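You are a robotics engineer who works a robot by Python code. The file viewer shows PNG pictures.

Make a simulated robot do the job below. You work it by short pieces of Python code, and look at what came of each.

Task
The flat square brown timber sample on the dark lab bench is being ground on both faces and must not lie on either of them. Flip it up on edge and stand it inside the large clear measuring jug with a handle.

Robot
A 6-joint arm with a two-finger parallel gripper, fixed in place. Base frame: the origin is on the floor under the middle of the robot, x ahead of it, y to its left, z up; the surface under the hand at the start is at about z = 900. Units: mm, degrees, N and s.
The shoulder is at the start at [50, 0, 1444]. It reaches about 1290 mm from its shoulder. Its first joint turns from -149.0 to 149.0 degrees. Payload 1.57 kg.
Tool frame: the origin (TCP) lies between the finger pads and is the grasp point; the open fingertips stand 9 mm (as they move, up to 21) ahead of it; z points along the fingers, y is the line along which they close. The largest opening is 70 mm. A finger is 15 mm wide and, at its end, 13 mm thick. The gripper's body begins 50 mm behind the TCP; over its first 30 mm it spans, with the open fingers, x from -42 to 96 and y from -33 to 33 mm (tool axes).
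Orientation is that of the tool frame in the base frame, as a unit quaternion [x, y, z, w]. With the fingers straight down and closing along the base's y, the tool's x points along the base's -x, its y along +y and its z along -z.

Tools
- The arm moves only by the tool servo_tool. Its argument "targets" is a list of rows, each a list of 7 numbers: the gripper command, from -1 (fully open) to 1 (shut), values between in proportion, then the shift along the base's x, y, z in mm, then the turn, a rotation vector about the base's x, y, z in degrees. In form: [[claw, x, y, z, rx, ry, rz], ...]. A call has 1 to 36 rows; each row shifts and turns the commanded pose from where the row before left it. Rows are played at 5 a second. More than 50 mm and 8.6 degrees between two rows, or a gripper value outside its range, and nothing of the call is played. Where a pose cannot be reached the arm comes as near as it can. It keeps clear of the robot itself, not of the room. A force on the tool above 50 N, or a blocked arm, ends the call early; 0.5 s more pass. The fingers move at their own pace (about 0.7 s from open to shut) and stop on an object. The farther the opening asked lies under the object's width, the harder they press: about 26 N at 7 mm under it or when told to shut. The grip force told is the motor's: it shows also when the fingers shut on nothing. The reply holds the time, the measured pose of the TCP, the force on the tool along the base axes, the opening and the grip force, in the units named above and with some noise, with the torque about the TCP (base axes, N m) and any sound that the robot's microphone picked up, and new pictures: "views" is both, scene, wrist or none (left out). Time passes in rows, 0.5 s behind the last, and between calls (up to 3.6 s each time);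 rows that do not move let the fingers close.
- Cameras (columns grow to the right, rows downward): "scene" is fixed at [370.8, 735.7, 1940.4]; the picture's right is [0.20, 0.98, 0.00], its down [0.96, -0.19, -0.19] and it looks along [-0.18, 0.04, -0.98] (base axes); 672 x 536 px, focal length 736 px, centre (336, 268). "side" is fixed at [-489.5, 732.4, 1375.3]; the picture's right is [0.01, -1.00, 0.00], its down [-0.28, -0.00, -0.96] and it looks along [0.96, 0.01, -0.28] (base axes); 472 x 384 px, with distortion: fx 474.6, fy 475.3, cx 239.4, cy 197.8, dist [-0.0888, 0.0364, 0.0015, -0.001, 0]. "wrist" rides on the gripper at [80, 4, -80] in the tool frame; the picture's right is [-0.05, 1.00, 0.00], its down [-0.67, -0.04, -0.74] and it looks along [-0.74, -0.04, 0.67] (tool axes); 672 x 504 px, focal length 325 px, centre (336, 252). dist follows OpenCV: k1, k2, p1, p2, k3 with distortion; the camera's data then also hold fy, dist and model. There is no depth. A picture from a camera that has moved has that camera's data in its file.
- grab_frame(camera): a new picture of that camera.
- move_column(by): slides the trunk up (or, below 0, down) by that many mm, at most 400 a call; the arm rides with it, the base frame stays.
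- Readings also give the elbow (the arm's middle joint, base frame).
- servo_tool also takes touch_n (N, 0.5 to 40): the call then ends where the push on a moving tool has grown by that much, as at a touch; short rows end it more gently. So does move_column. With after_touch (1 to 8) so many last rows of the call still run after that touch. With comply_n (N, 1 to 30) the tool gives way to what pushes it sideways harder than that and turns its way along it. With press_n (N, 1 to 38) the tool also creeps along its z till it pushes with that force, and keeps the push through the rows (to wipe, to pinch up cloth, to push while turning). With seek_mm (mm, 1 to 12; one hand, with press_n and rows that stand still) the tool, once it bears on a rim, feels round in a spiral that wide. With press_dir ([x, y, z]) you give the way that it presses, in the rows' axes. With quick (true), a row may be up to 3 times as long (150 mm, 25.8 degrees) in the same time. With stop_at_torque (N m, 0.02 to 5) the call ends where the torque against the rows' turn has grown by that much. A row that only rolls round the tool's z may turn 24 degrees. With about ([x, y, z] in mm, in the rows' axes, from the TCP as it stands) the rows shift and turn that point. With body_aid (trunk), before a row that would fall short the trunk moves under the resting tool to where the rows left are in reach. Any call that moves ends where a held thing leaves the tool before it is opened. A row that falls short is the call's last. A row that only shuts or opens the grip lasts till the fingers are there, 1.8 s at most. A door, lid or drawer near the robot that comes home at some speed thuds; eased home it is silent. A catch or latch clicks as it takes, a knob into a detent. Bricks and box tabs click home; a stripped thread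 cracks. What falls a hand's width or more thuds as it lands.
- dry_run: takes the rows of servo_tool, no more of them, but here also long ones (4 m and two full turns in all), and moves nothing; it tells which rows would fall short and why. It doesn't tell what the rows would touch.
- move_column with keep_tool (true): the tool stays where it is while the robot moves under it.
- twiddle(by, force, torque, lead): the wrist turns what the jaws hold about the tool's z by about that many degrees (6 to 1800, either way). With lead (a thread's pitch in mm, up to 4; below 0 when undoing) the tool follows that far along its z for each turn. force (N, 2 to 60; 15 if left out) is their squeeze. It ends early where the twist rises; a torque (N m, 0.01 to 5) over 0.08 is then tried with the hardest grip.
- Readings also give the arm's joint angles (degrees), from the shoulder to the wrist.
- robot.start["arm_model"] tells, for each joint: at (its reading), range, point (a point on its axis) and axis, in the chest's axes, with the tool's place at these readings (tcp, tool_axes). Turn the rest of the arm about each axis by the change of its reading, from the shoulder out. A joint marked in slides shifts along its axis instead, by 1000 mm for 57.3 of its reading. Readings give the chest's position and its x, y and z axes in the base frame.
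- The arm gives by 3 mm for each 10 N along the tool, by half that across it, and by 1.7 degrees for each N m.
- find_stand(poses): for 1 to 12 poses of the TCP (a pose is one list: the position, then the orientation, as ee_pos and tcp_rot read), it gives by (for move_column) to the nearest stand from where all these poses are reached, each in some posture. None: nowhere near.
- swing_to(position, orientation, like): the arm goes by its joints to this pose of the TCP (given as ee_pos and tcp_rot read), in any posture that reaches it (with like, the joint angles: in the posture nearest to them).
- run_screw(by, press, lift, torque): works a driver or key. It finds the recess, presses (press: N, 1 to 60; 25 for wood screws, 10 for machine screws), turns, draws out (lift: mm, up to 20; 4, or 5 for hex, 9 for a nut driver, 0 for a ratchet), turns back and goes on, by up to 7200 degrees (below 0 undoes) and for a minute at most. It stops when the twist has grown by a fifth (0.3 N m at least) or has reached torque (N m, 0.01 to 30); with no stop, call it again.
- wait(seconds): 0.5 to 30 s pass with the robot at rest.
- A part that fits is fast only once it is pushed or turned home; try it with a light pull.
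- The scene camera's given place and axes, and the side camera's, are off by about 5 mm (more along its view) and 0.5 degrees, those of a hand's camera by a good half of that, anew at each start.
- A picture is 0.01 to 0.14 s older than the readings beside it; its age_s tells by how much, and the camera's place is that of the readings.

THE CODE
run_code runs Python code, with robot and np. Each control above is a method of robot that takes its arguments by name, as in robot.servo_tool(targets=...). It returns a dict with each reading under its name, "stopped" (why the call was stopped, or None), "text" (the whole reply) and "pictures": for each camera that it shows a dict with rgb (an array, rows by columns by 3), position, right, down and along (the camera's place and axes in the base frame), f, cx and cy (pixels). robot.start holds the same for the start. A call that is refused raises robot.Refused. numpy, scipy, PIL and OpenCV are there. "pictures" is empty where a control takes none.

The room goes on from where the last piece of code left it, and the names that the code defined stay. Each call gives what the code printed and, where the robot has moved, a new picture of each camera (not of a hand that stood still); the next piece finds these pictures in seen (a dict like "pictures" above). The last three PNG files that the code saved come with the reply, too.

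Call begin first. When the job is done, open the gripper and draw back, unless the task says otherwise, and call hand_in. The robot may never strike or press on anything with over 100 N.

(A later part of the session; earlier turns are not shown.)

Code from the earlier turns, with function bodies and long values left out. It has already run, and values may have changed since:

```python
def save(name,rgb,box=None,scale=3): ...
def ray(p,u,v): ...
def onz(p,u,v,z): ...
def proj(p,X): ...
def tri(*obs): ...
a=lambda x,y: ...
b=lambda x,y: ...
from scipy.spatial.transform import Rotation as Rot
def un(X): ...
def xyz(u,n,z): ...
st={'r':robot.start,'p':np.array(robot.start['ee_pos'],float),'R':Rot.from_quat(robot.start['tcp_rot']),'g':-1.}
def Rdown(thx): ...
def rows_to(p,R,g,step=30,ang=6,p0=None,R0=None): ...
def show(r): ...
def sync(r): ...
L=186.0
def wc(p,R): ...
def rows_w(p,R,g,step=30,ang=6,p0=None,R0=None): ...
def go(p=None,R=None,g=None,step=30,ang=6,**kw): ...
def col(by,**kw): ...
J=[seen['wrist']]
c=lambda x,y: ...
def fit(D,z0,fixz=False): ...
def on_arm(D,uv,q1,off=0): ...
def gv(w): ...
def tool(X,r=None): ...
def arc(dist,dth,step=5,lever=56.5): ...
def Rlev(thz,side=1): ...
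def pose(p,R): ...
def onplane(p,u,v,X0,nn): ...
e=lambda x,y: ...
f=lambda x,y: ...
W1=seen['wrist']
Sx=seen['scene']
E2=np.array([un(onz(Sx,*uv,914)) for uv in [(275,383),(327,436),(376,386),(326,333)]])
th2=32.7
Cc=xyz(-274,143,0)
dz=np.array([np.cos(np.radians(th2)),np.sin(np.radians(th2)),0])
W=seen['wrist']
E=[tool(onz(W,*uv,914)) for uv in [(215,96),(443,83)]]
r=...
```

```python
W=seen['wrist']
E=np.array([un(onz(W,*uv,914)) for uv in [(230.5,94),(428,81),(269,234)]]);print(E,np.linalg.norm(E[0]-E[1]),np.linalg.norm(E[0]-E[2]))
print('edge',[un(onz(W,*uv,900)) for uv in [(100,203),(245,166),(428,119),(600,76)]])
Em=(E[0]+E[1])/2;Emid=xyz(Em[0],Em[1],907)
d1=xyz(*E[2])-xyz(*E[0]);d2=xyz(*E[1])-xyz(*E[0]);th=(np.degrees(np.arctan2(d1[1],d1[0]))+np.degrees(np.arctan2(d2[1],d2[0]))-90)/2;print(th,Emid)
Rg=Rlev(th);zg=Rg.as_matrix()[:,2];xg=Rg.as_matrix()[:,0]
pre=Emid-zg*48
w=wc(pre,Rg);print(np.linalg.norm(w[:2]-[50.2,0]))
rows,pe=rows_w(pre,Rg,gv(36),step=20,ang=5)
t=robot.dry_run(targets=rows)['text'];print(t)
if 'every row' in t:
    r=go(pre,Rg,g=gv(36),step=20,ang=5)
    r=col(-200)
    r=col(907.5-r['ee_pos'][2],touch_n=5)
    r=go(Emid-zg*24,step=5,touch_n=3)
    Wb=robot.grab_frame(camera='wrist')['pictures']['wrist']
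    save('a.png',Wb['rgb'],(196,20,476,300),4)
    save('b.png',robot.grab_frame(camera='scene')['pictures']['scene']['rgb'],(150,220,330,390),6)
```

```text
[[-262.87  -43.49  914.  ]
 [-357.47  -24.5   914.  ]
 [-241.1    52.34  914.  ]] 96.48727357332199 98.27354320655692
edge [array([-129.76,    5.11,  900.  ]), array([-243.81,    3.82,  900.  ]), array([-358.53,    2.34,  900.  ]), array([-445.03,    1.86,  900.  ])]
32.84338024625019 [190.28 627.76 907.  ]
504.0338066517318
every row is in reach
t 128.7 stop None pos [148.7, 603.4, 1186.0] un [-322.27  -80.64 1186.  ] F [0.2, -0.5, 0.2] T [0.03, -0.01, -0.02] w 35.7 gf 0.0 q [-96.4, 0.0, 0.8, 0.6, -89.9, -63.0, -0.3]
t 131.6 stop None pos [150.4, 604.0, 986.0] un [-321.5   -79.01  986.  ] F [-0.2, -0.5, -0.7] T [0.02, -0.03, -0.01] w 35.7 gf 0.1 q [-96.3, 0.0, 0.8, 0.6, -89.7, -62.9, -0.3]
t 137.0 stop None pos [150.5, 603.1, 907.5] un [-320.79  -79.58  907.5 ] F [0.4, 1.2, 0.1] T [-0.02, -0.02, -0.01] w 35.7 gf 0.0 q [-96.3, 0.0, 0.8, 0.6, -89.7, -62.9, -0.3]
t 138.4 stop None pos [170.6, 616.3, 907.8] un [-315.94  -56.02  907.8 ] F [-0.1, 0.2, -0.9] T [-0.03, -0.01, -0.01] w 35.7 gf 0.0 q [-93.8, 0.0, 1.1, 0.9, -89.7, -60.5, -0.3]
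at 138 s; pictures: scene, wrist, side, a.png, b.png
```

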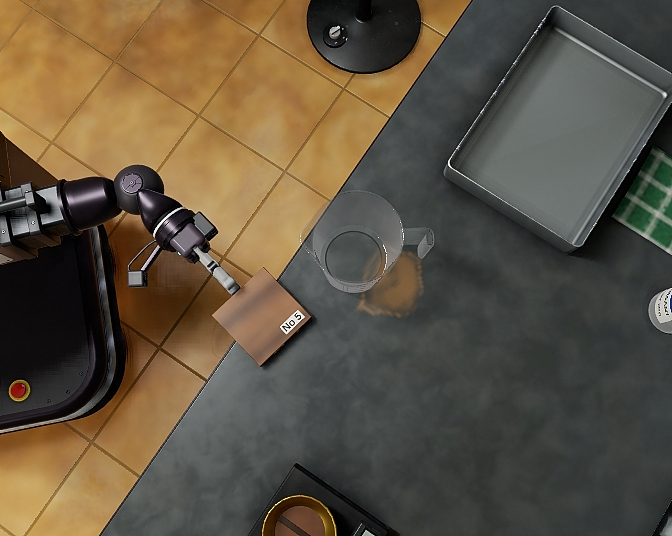

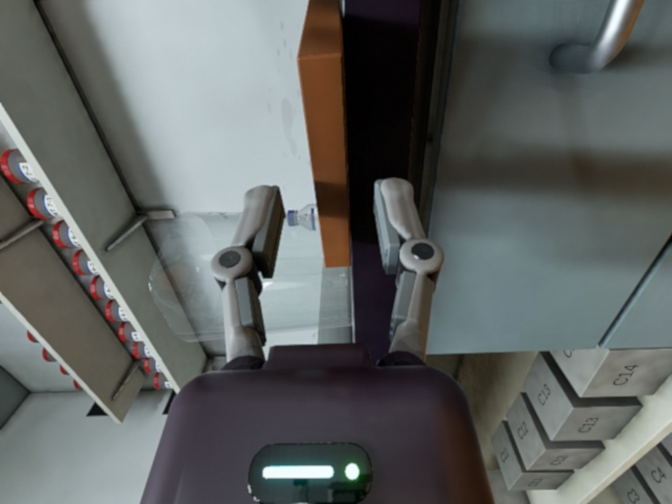

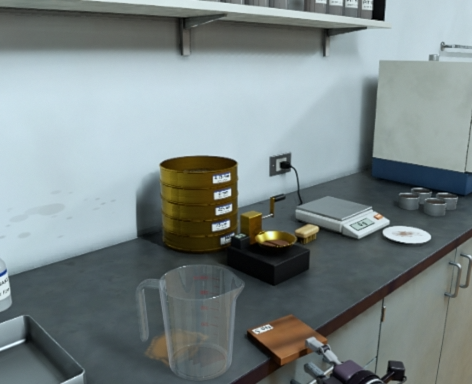

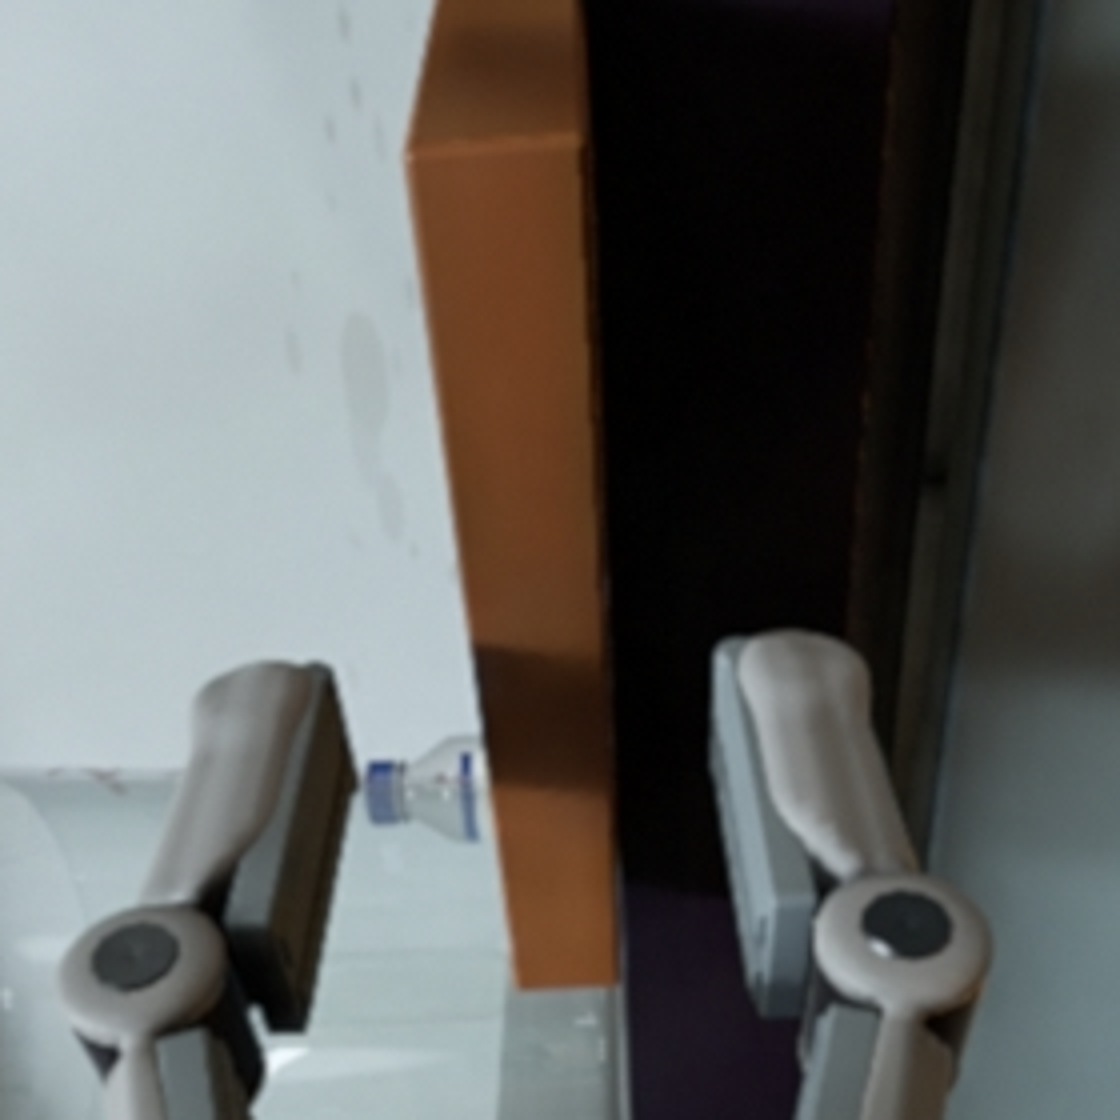

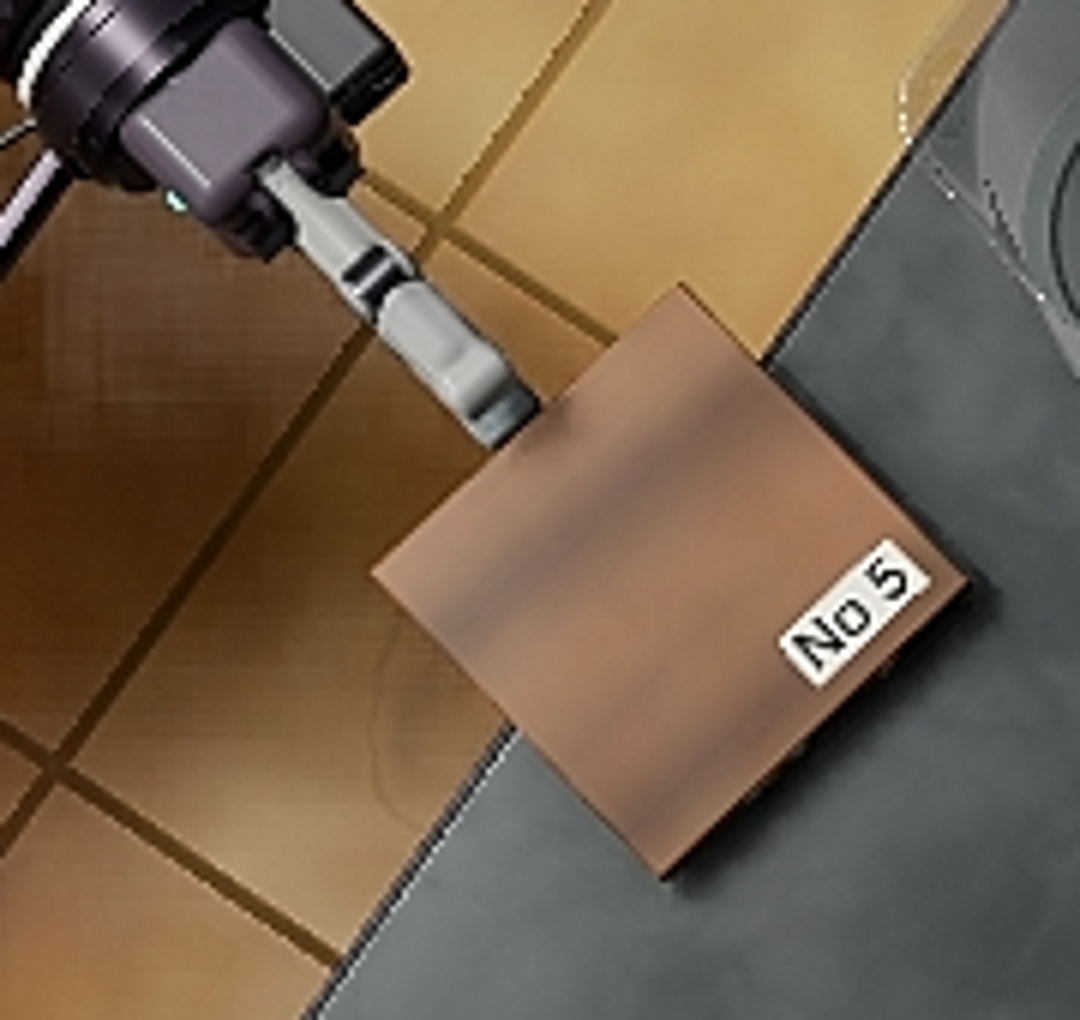

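```python
r=go(st['p']+zg*35,step=3,touch_n=3)
if not r['stopped']:
    rows=[[gv(w),0,0,0,0,0,0] for w in (30,25,20,16,12,8,4,0,0,0)]
    r=robot.servo_tool(targets=rows);st['r']=r;st['g']=1.;show(r)
    G=[robot.grab_frame(camera='wrist')['pictures']['wrist']]
    r=col(6,touch_n=10)
    G.append(robot.grab_frame(camera='wrist')['pictures']['wrist'])
    r=robot.wait(seconds=8);show(r);print(r['text'])
    G.append(robot.grab_frame(camera='wrist')['pictures']['wrist'])
    save('a.png',np.hstack([g['rgb'][40:360,256:396] for g in G]),None,3)
    save('b.png',robot.grab_frame(camera='scene')['pictures']['scene']['rgb'],(150,220,330,390),6)
```

```text
t 141.2 stop None pos [198.9, 635.0, 908.4] un [-309.2   -22.78  908.4 ] F [0.1, -0.4, 0.0] T [0.03, -0.02, -0.02] w 35.7 gf 0.0 q [-90.7, 0.0, 1.6, 1.4, -89.7, -57.3, -0.3]
t 144.1 stop None pos [199.0, 634.0, 907.3] un [-308.42  -23.42  907.3 ] F [0.4, 0.5, -0.6] T [-0.01, -0.04, -0.04] w 13.8 gf 19.3 q [-90.7, 0.0, 1.6, 1.4, -89.9, -57.3, -0.2]
t 145.0 stop None pos [198.9, 634.6, 913.8] un [-308.92  -23.06  913.8 ] F [-0.1, 0.2, -1.4] T [-0.03, -0.02, 0.0] w 13.8 gf 19.1 q [-90.7, 0.0, 1.6, 1.4, -90.0, -57.3, -0.2]
t 153.0 stop None pos [198.9, 634.6, 913.8] un [-308.92  -23.06  913.8 ] F [-0.7, 0.5, -1.1] T [-0.02, 0.06, 0.03] w 13.8 gf 19.9 q [-90.7, 0.0, 1.6, 1.4, -90.0, -57.3, -0.2]
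t: 153.0
ee_pos: [198.9, 634.6, 913.8]
tcp_rot: [0.623, -0.335, 0.336, -0.622]
contact_force: [-0.7, 0.5, -1.1]
mean force: [0.03, -0.05, -0.99]
torque: [-0.02, 0.06, 0.03]
grip_width: 13.8
grasp_force: 19.9
joint angles: [-90.7, 0.0, 1.6, 1.4, -90.0, -57.3, -0.2]
elbow: [44.4, 431.1, 913.7]
trunk travel left (down, up): [-408.0, 562.0]
chest position: [0.1, 0.1, 913.5]
chest axes: [[1.0, 0.0, 0.0002], [0.0, 1.0, -0.0001], [-0.0002, 0.0001, 1.0]]
at 153 s; pictures: scene, wrist, side, a.png, b.png
```

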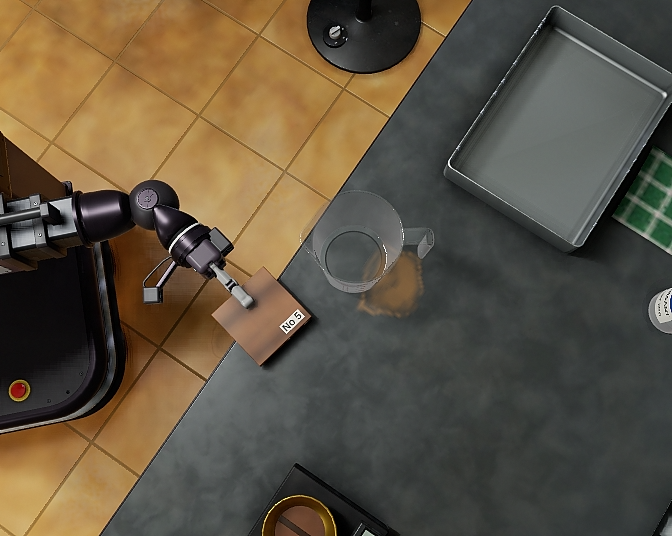

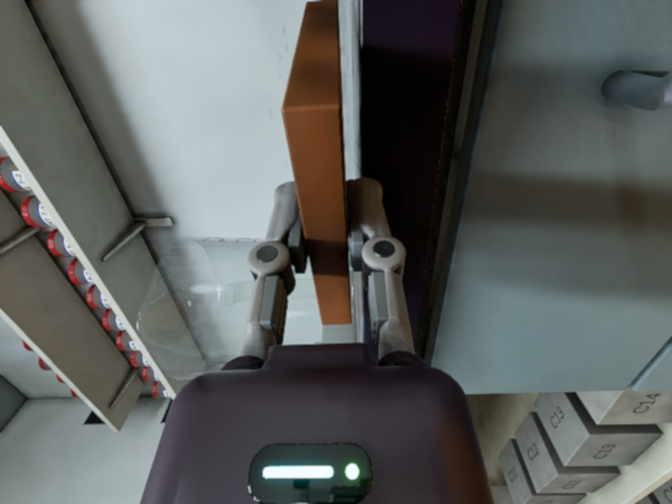

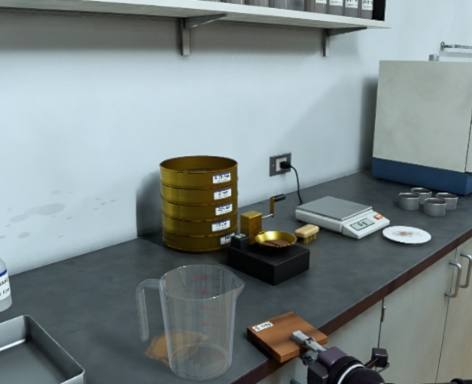

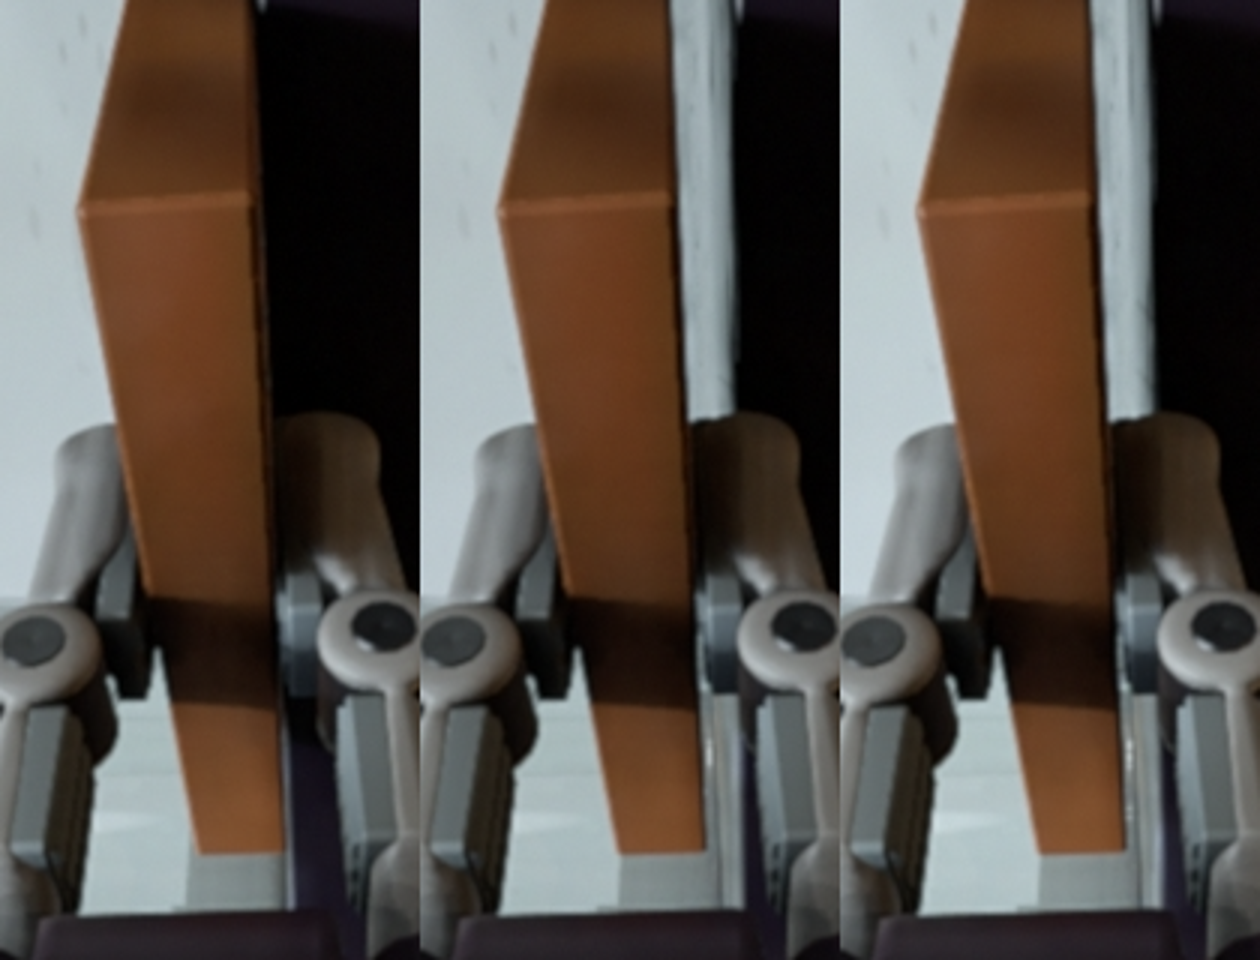

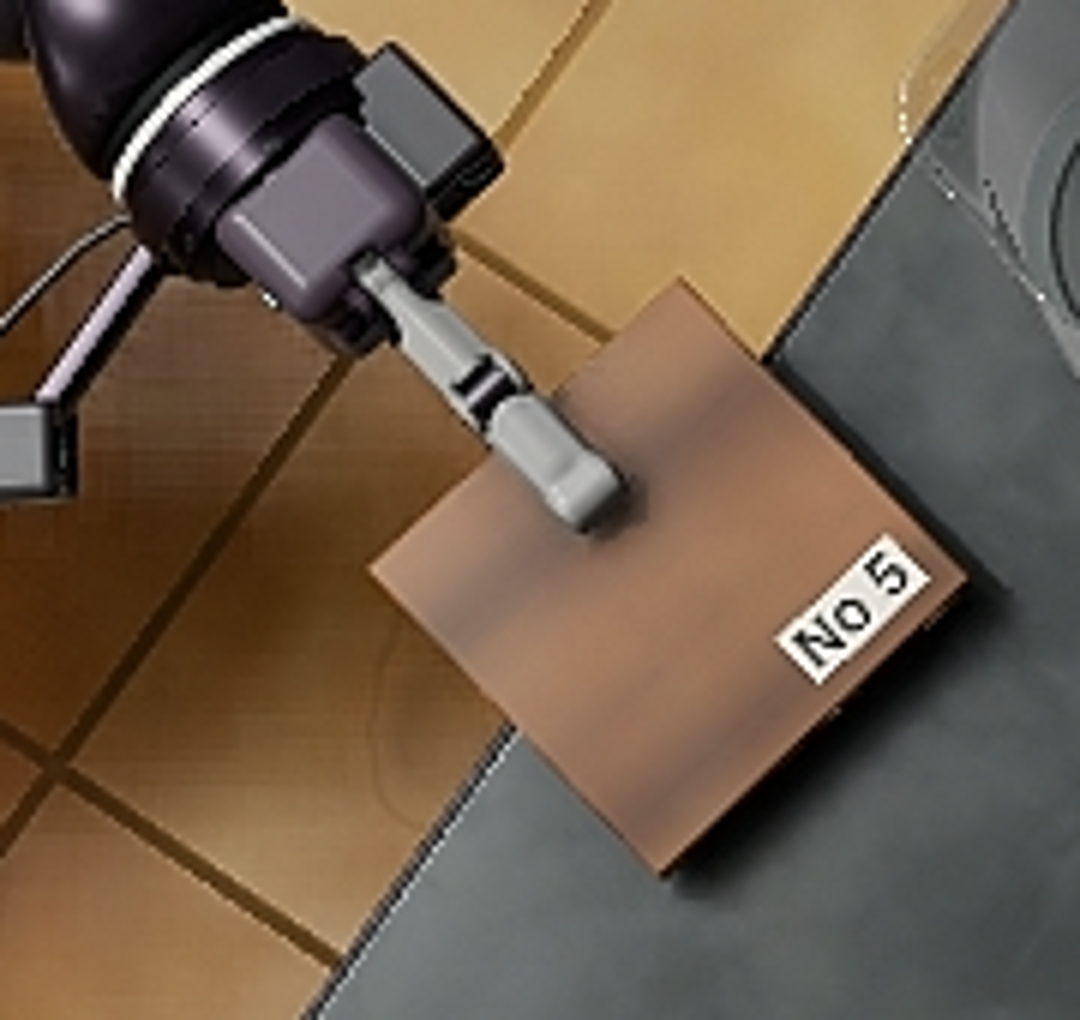

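```python
def slip(W=None):
    W=robot.grab_frame(camera='wrist')['pictures']['wrist'] if W is None else W
    im=W['rgb'][285:345,332:344].astype(float).mean(1);sc=(im[:,0]-im[:,2])/(im.sum(1)+20)
    th_=sc[:8].mean()*0.5;i=np.argmax(sc<th_)
    return round(285+i-1+(sc[i-1]-th_)/(sc[i-1]-sc[i]),1),W
print([slip(g)[0] for g in G])
FAR=87.
Far0=st['p']+zg*FAR;alpha=0;frames=[]
def Ra(al): return Rot.from_rotvec(-xg*np.radians(al))*Rg
print(Ra(90).as_matrix())
def flip_to(al,inw):
    global alpha
    R=Ra(al);z=R.as_matrix()[:,2]
    wz=900+6+7*np.cos(np.radians(al))+(L+FAR)*np.sin(np.radians(al))
    dzc=wz-st['r']['chest position'][2]
    if dzc>1:
        r=robot.move_column(by=float(dzc),touch_n=10);st['r']=r;st['p']=st['p']+[0,0,dzc]
        if r['stopped']: show(r);return False
    r=go(Far0+zg*inw-z*FAR,R,step=4,ang=1.0,touch_n=6);alpha=al
    sv,W=slip();frames.append(W);print('   alpha',al,'edge row',sv)
    return (not r['stopped']) and 'out of reach' not in r['text'] and abs(sv-324)<5
for al,inw in [(5,0),(10,0),(15,0),(20,8),(25,16),(31,24),(37,30)]:
    if not flip_to(al,inw): break
```

```text
[np.float64(323.7), np.float64(323.6), np.float64(323.6)]
[[ 0.54 -0.84  0.  ]
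 [-0.84 -0.54 -0.  ]
 [ 0.   -0.   -1.  ]]
t 156.6 stop None pos [199.5, 635.1, 920.4] un [-308.85  -22.28  920.4 ] F [-0.4, 0.1, -1.8] T [-0.03, -0.01, 0.03] w 13.8 gf 19.7 q [-90.6, 0.0, 1.6, 1.4, -84.1, -57.3, -3.4]
   alpha 5 edge row 323.7
t 160.3 stop None pos [199.5, 635.4, 928.1] un [-309.06  -22.07  928.1 ] F [0.0, 0.0, -0.9] T [-0.03, 0.01, -0.03] w 13.8 gf 19.5 q [-90.3, 0.0, 1.7, 1.5, -78.1, -57.8, -6.4]
   alpha 10 edge row 323.7
t 163.7 stop None pos [201.6, 636.3, 935.3] un [-308.22  -19.95  935.3 ] F [-1.1, 0.5, -1.2] T [0.0, 0.02, -0.01] w 13.8 gf 19.7 q [-89.8, 0.0, 1.8, 1.6, -72.1, -58.0, -9.7]
   alpha 15 edge row 324.0
t 167.1 stop None pos [209.9, 641.6, 941.9] un [-306.11  -10.33  941.9 ] F [0.0, 0.2, -1.3] T [-0.03, 0.04, 0.0] w 13.8 gf 19.5 q [-88.5, 0.0, 2.0, 1.8, -66.2, -57.8, -13.3]
   alpha 20 edge row 324.3
t 170.8 stop None pos [219.5, 647.1, 947.4] un [-303.23    0.35  947.4 ] F [-0.1, 0.1, -0.9] T [-0.03, 0.0, 0.02] w 13.8 gf 19.6 q [-87.0, 0.0, 2.3, 2.1, -60.1, -57.7, -16.9]
   alpha 25 edge row 324.7
t 174.7 stop None pos [230.3, 653.1, 957.1] un [-299.85   12.23  957.1 ] F [0.0, -0.4, -2.0] T [-0.01, 0.03, -0.01] w 13.8 gf 19.0 q [-85.3, 0.0, 2.6, 2.4, -52.8, -58.3, -21.7]
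   alpha 31 edge row 324.7
t 178.4 stop None pos [238.1, 660.6, 964.9] un [-299.65   23.05  964.9 ] F [0.0, -0.7, -1.2] T [0.02, 0.04, 0.03] w 13.8 gf 19.8 q [-83.6, 0.0, 3.0, 2.8, -46.0, -59.2, -26.0]
   alpha 37 edge row 324.4
at 178 s; pictures: scene, wrist, side
```

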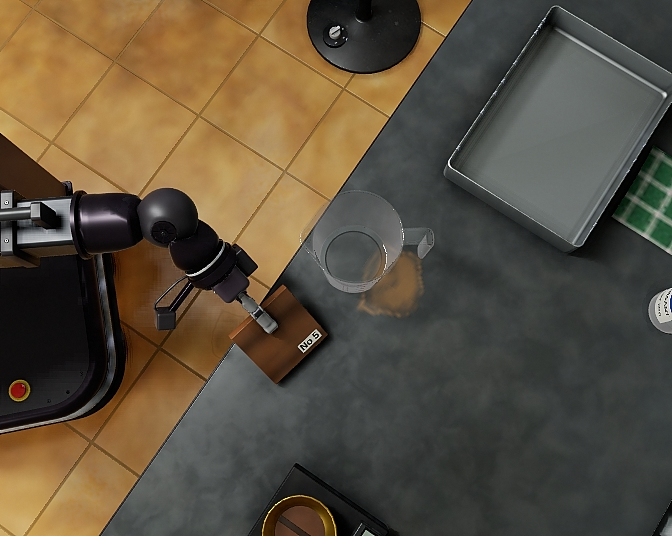

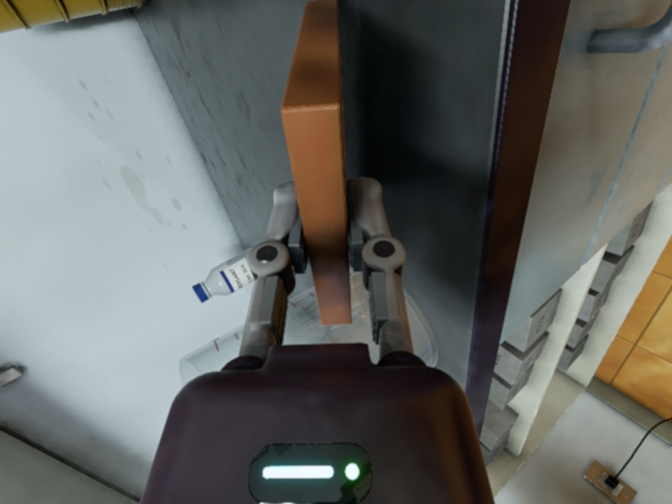

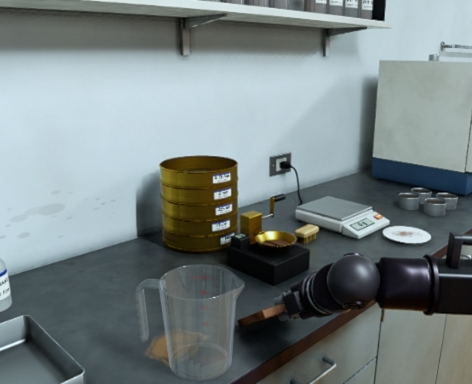

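```python
ok=True
for al,inw in [(44,30),(51,30),(59,30),(68,30),(78,30),(90,30)]:
    ok=flip_to(al,inw)
    if not ok: break
if ok:
    r=robot.wait(seconds=8);show(r);print(r.get('mean force'),slip()[0])
```

```text
t 182.7 stop None pos [244.8, 663.5, 972.3] un [-296.97   29.85  972.3 ] F [-0.1, -0.3, -1.7] T [0.0, 0.04, 0.03] w 13.8 gf 19.3 q [-82.0, 0.0, 3.4, 3.2, -38.1, -61.5, -31.0]
   alpha 44 edge row 323.8
t 186.4 stop None pos [251.9, 667.5, 978.3] un [-294.79   37.7   978.3 ] F [-0.5, 1.2, -0.2] T [-0.02, 0.01, -0.02] w 13.8 gf 20.0 q [-80.3, 0.0, 3.9, 3.7, -30.9, -64.5, -35.5]
   alpha 51 edge row 323.7
t 190.4 stop None pos [260.0, 671.9, 986.0] un [-292.19   46.54  986.  ] F [-0.2, 0.6, -0.8] T [0.03, 0.02, 0.01] w 13.8 gf 19.6 q [-78.1, 0.0, 4.5, 4.3, -22.9, -68.4, -40.4]
   alpha 59 edge row 323.3
t 194.3 stop None pos [270.3, 680.3, 989.6] un [-290.86   59.76  989.6 ] F [0.2, -0.3, -2.0] T [-0.06, 0.01, 0.03] w 13.8 gf 19.5 q [-75.8, 0.0, 5.3, 5.1, -15.1, -73.7, -44.8]
   alpha 68 edge row 323.9
t 198.3 stop None pos [280.8, 686.8, 992.3] un [-288.05   71.79  992.3 ] F [0.3, -0.5, -0.7] T [0.0, 0.02, 0.0] w 13.8 gf 19.4 q [-73.3, 0.0, 6.2, 6.1, -7.5, -80.4, -49.0]
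   alpha 78 edge row 324.0
t 202.5 stop None pos [297.3, 697.2, 992.8] un [-283.77   90.82  992.8 ] F [1.0, -0.1, -0.3] T [0.02, 0.0, -0.01] w 13.8 gf 20.0 q [-70.4, 0.0, 7.5, 7.3, 0.1, -89.5, -52.4]
   alpha 90 edge row 324.0
t 210.5 stop None pos [297.1, 697.1, 992.9] un [-283.84   90.6   992.9 ] F [0.3, -0.2, -1.2] T [0.02, 0.0, 0.03] w 13.8 gf 20.0 q [-70.5, 0.0, 7.5, 7.3, 0.1, -89.5, -52.3]
[0.03, -0.04, -0.96] 324.0
at 210 s; pictures: scene, wrist, side
```

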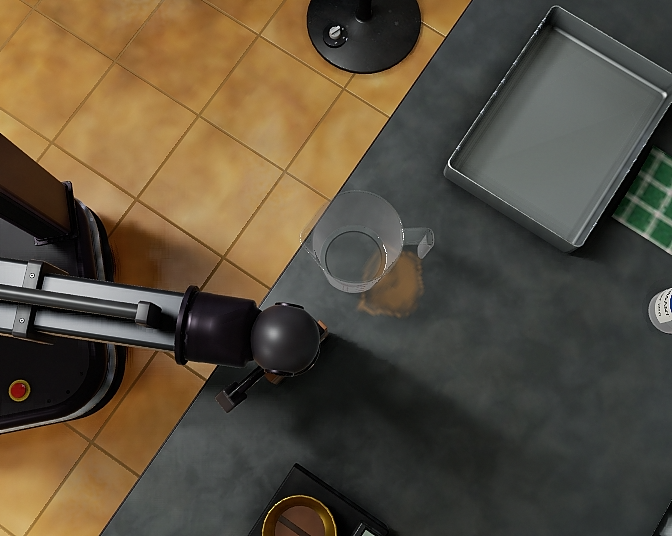

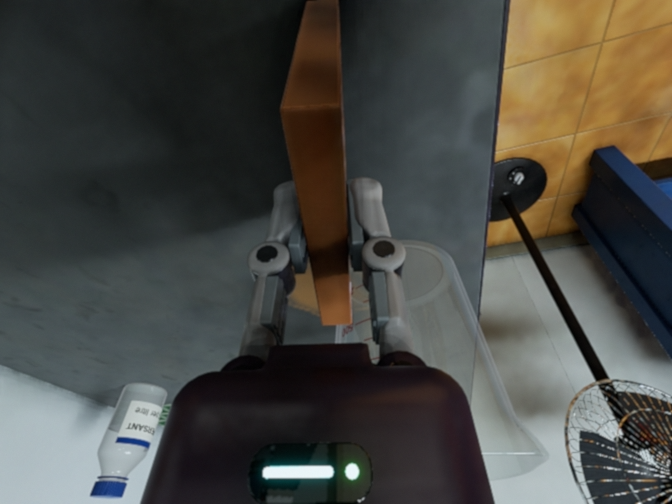

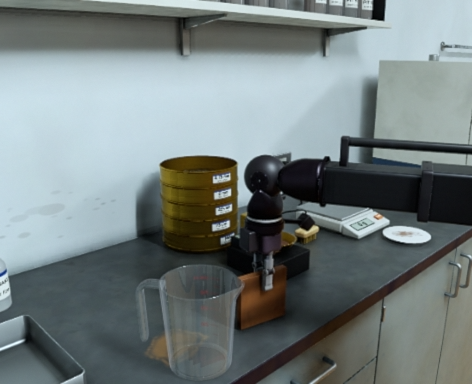

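```python
r=go(None,Rdown(263),ang=1.5);print(slip()[0])
r=robot.move_column(by=-12.,touch_n=2);show(r);z_touch=r['ee_pos'][2]
r2=robot.wait(seconds=1.0);print(r2['mean force'],r2['ee_pos'],r2['torque'],slip()[0])
sync(r2);st['R']=Rdown(263);st['r']=r2
r=col(25,touch_n=10);print(slip()[0])
D=robot.grab_frame(camera='side')['pictures']['side'];save('a.png',D['rgb'],(120,220,320,384),6)
```

```text
t 216.2 stop None pos [296.2, 698.4, 993.7] un [-285.39   90.89  993.7 ] F [0.2, -0.8, -0.9] T [0.03, 0.0, -0.01] w 13.8 gf 19.2 q [-70.5, 0.0, 7.5, 7.3, 0.1, -89.6, -12.3]
323.6
t 217.2 stop the force on the tool changed by as much as was asked; the commanded pose is now the measured one pos [297.1, 696.5, 991.9] un [-283.41   90.18  991.9 ] F [-1.1, -0.5, -0.8] T [0.01, 0.05, -0.04] w 13.8 gf 19.7 q [-70.5, 0.0, 7.5, 7.3, 0.1, -89.7, -12.5]
[-0.18, 0.08, -0.9] [297.2, 697.0, 991.6] [0.02, -0.01, -0.01] 324.7
t 220.2 stop None pos [296.7, 696.5, 1015.7] un [-283.69   89.9  1015.7 ] F [-0.1, -0.8, -2.0] T [-0.01, -0.02, -0.01] w 13.8 gf 19.4 q [-70.5, 0.0, 7.5, 7.3, 0.1, -89.6, -12.4]
324.7
at 220 s; pictures: scene, wrist, side, a.png
```

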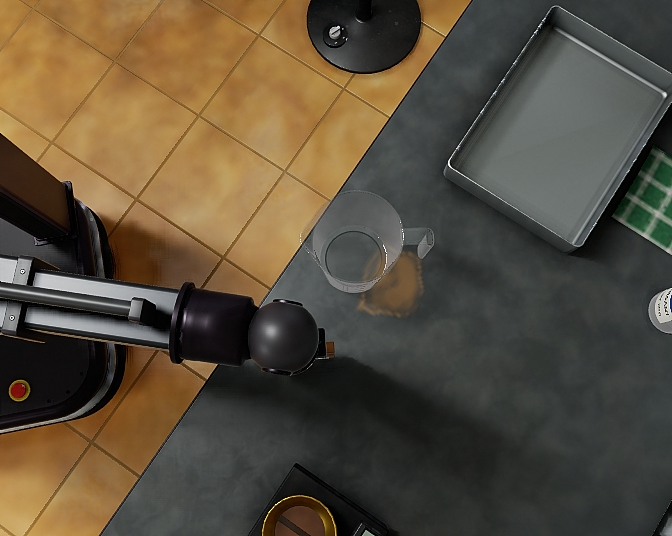

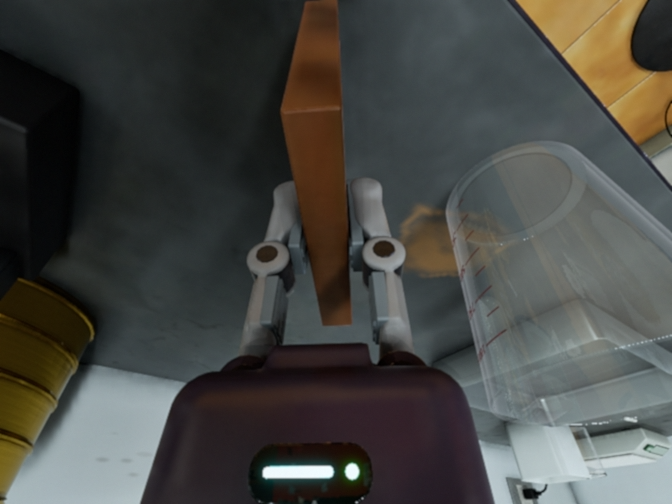

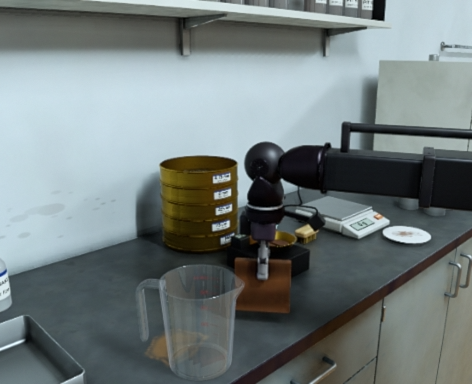

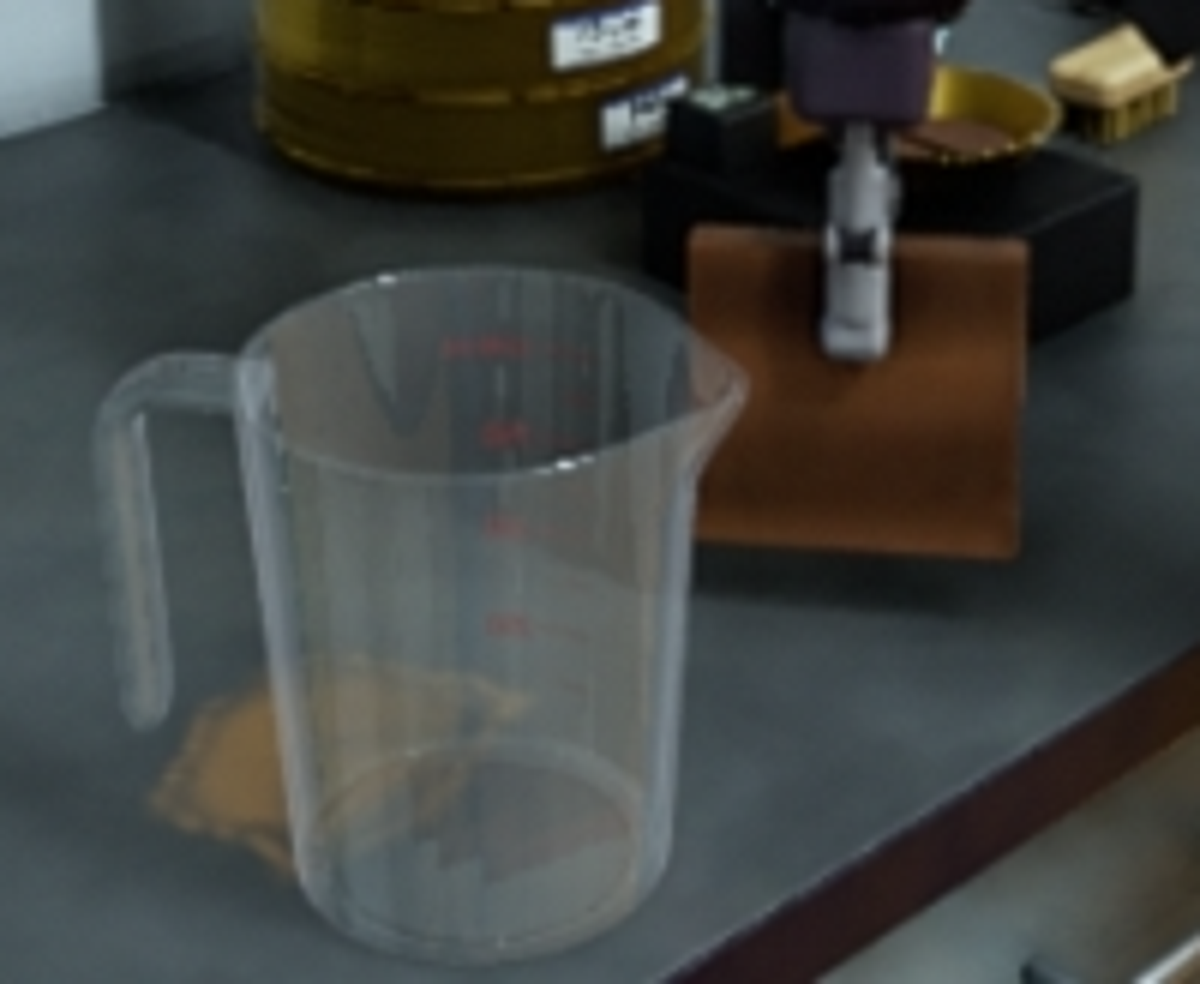

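```python
r=st['r'];Rr=Rot.from_quat(r['tcp_rot']).as_matrix();pp=np.array(r['ee_pos'])
g6=lambda x,y:(120+x/6,220+y/6)
yv=Rr[:,1];print(yv)
for nm,uv in [('TL',(689,238)),('TR',(1027,252)),('BR',(1017,559)),('Bmid',(710,542))]:
    print(nm,tool(onplane(D,*g6(*uv),pp+yv*7,yv)))
print('tip',tool(onplane(D,*g6(855,362),pp+yv*12,yv)),'knuckle',tool(onplane(D,*g6(858,245),pp+yv*24,yv)))
# jug walls in the side picture, on the plane through its axis
for uv in [(238,375),(296,850),(672,850),(698,480),(258,550),(692,550)]:
    print(uv,onplane(D,*g6(*uv),[174,799,0],np.array([1,0.1,0])))
r=col(70,touch_n=10);print(slip()[0])
r=col(1160-r['ee_pos'][2],touch_n=10);print(slip()[0])
```

```text
[-0.99  0.12  0.  ]
TL [-52.42   7.   -12.52]
TR [ 48.36   7.   -14.76]
BR [49.64  7.   87.39]
Bmid [-45.24   7.    89.4 ]
tip [-1.28 12.   22.13] knuckle [ -0.35  24.   -21.24]
(238, 375) [ 167.71  861.88 1046.64]
(296, 850) [168.52 853.8  903.65]
(672, 850) [178.71 751.9  897.61]
(698, 480) [ 179.44  744.59 1011.3 ]
(258, 550) [167.97 859.31 996.09]
(692, 550) [179.28 746.2  990.65]
t 225.1 stop None pos [297.3, 696.8, 1085.5] un [-283.48   90.53 1085.5 ] F [0.2, 1.1, -1.3] T [-0.01, -0.02, 0.0] w 13.8 gf 19.9 q [-70.4, 0.0, 7.5, 7.3, 0.1, -89.6, -12.5]
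324.8
t 230.2 stop None pos [298.0, 697.4, 1160.3] un [-283.41   91.45 1160.3 ] F [0.9, -0.6, -0.7] T [0.0, -0.03, -0.03] w 13.8 gf 19.5 q [-70.4, 0.0, 7.5, 7.3, 0.1, -89.6, -12.5]
324.7
at 230 s; pictures: scene, wrist, side
```

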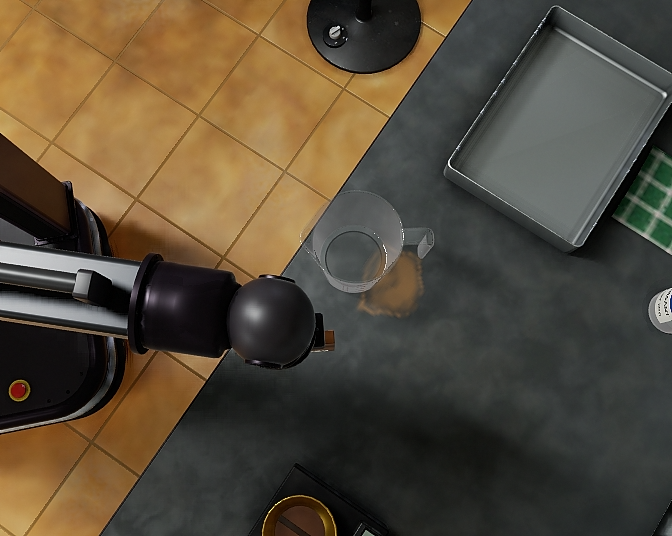

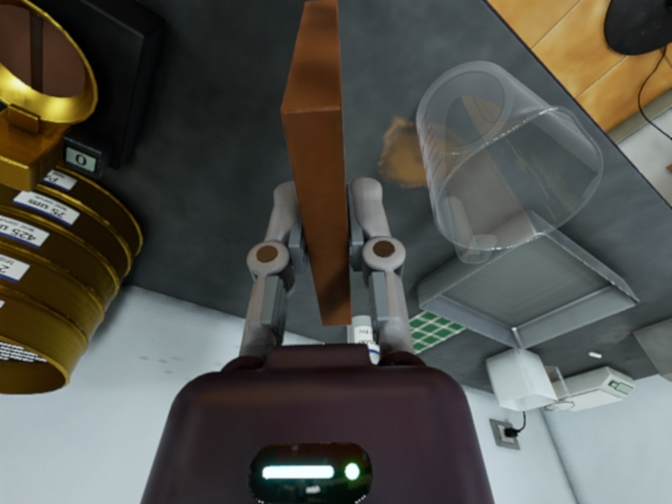

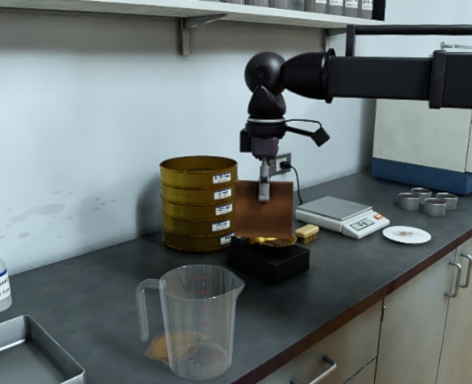

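```python
r=go([171.5,802,0],Rdown(263),step=5,touch_n=8);print(slip()[0])
r=robot.wait(seconds=1);st['r']=r;show(r);print(r['tcp_rot'])
D=robot.grab_frame(camera='side')['pictures']['side'];save('a.png',D['rgb'],(120,170,280,384),5)
W=robot.grab_frame(camera='wrist')['pictures']['wrist'];save('b.png',W['rgb'],(176,0,496,280),4)
```

```text
t 237.2 stop None pos [173.0, 802.8, 1160.0] un [-446.31   77.36 1160.  ] F [0.3, 0.5, -0.8] T [0.0, -0.01, -0.01] w 13.8 gf 19.5 q [-81.3, 0.0, 9.6, 9.4, 0.0, -89.6, -1.6]
324.2
t 238.2 stop None pos [173.3, 802.5, 1160.0] un [-445.89   77.36 1160.  ] F [0.8, -0.3, -0.5] T [0.02, 0.07, 0.0] w 13.8 gf 18.4 q [-81.3, 0.0, 9.6, 9.4, 0.1, -89.6, -1.6]
[-0.662, 0.75, 0.003, 0.003]
at 238 s; pictures: scene, wrist, side, a.png, b.png
```

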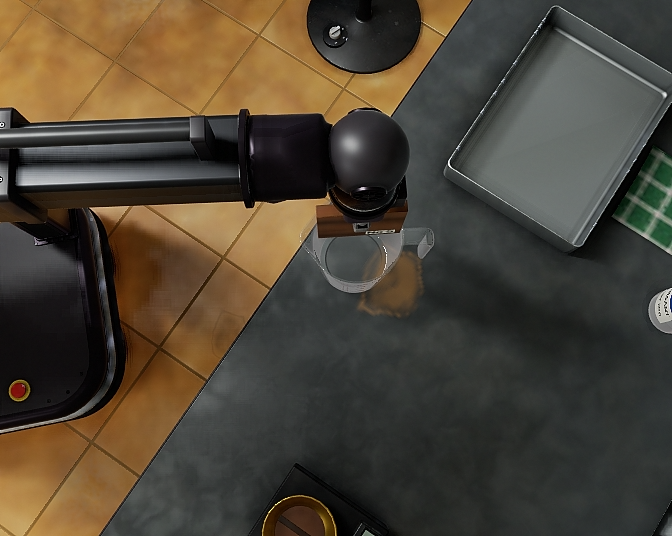

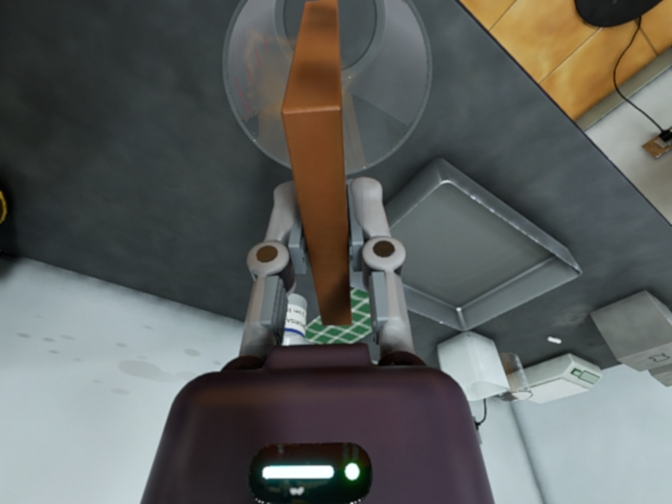

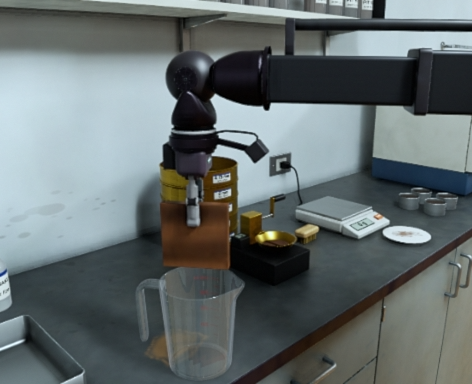

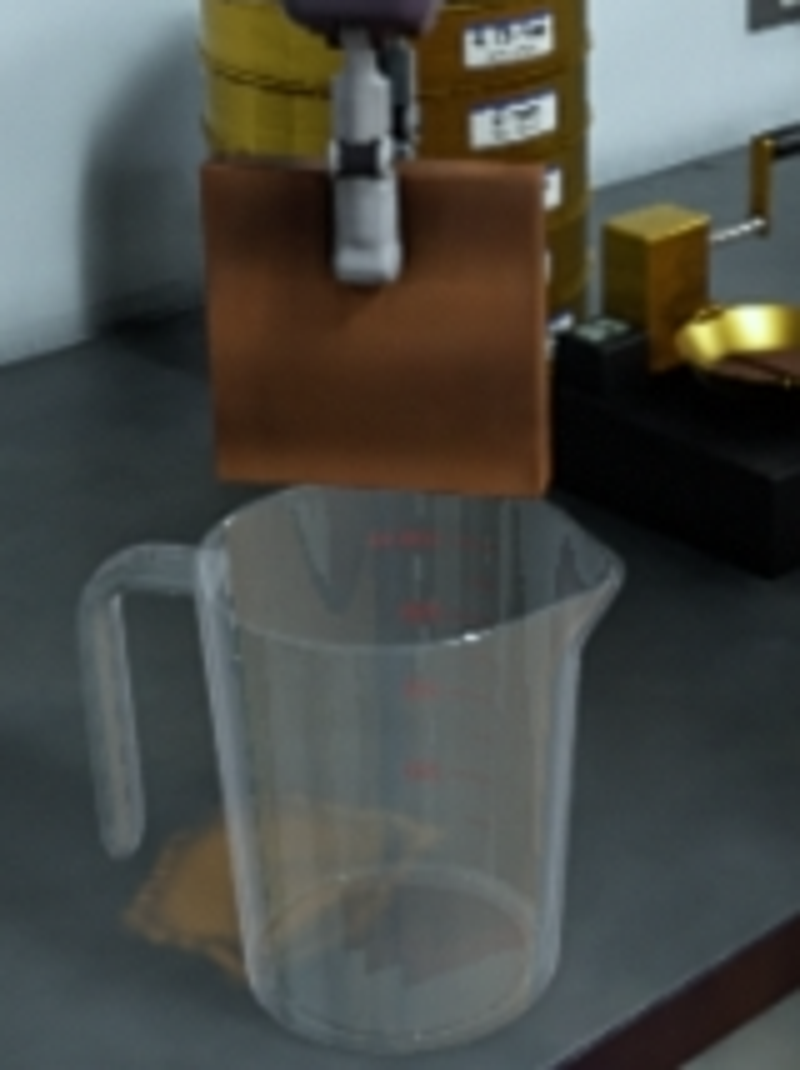

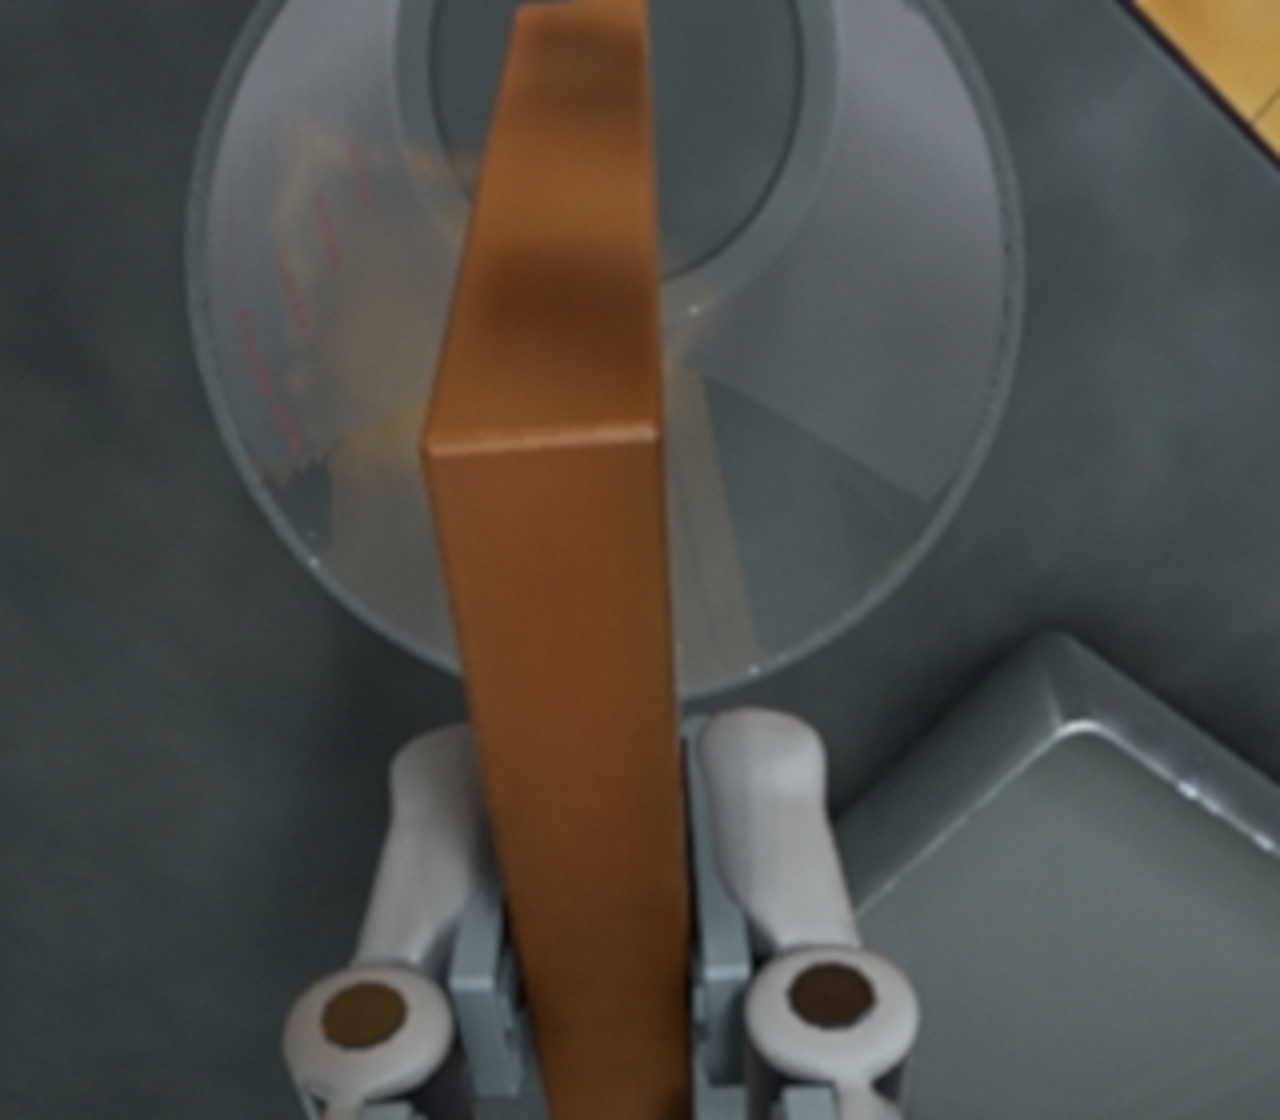

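```python
r=st['r'];Rr=Rot.from_quat(r['tcp_rot']).as_matrix();pp=np.array(r['ee_pos']);yv=Rr[:,1];xv=Rr[:,0]
g5=lambda x,y:(120+x/5,170+y/5)
Q={nm:onplane(D,*g5(*uv),pp+yv*7,yv) for nm,uv in [('TL',(203,168)),('TR',(531,173)),('BR',(536,495)),('BL',(217,479))]}
for k,v in Q.items(): print(k,v,tool(v))
print('bottom mid (side)',(Q['BR']+Q['BL'])/2-yv*7,'top mid',(Q['TR']+Q['TL'])/2-yv*7)
print([np.linalg.norm(Q[a_]-Q[b_]) for a_,b_ in [('TL','TR'),('BL','BR'),('TL','BL'),('TR','BR')]])
for uv in [(199,565),(246,955),(560,955),(215,700),(577,700)]:
    print(uv,onplane(D,*g5(*uv),[172,802,0],np.array([1,0.1,0])))
J.append(W)
rr=fit({4:[(186,260),(215,440),(300,565),(440,665),(690,697),(850,630),(980,470),(1025,260),(990,80),(225,60)]},1047,True);print(rr)
ff=fit({4:[(395,50),(420,190),(700,310),(800,210),(838,50)]},903,True);print(ff)
for uv in [(516,8),(645,-2),(424,445),(662,430)]:
    X=onplane(W,*c(*uv),pp+xv*49,xv);print(X,tool(X))
print(tool([*rr[0][:2],1047]),tool([*ff[0][:2],903]))
```

```text
TL [ 172.85  855.2  1171.42] [-52.33   7.   -10.97]
TR [ 160.75  758.52 1173.96] [ 45.08   7.   -14.34]
BR [ 160.61  757.82 1073.3 ] [46.64  7.   86.31]
BL [ 172.86  855.72 1072.24] [-52.    7.   88.2]
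bottom mid (side) [ 173.68  805.9  1072.77] top mid [ 173.74  805.99 1172.68]
[np.float64(97.46793114688789), np.float64(98.66030521830464), np.float64(99.17772038917721), np.float64(100.66183891783646)]
(199, 565) [ 166.06  861.39 1046.62]
(246, 955) [166.84 853.64 906.13]
(560, 955) [177.02 751.85 900.12]
(215, 700) [166.32 858.84 999.98]
(577, 700) [177.59 746.06 994.6 ]
(array([ 176.99,  799.55,   58.8 , 1047.  ]), np.float64(0.4598843992828907))
(array([177.92, 801.67,  48.01, 903.  ]), np.float64(0.30709690127350764))
[ 177.17  753.41 1068.61] [49.   -9.98 90.97]
[ 163.55  755.12 1067.82] [49.    3.74 91.77]
[ 175.34  752.77 1171.08] [ 49.    -8.19 -11.5 ]
[ 162.7   754.35 1170.75] [ 49.     4.54 -11.17]
[  3.43  -4.09 112.97] [  2.43  -4.82 256.99]
at 238 s; pictures: none, as the robot has not moved
```

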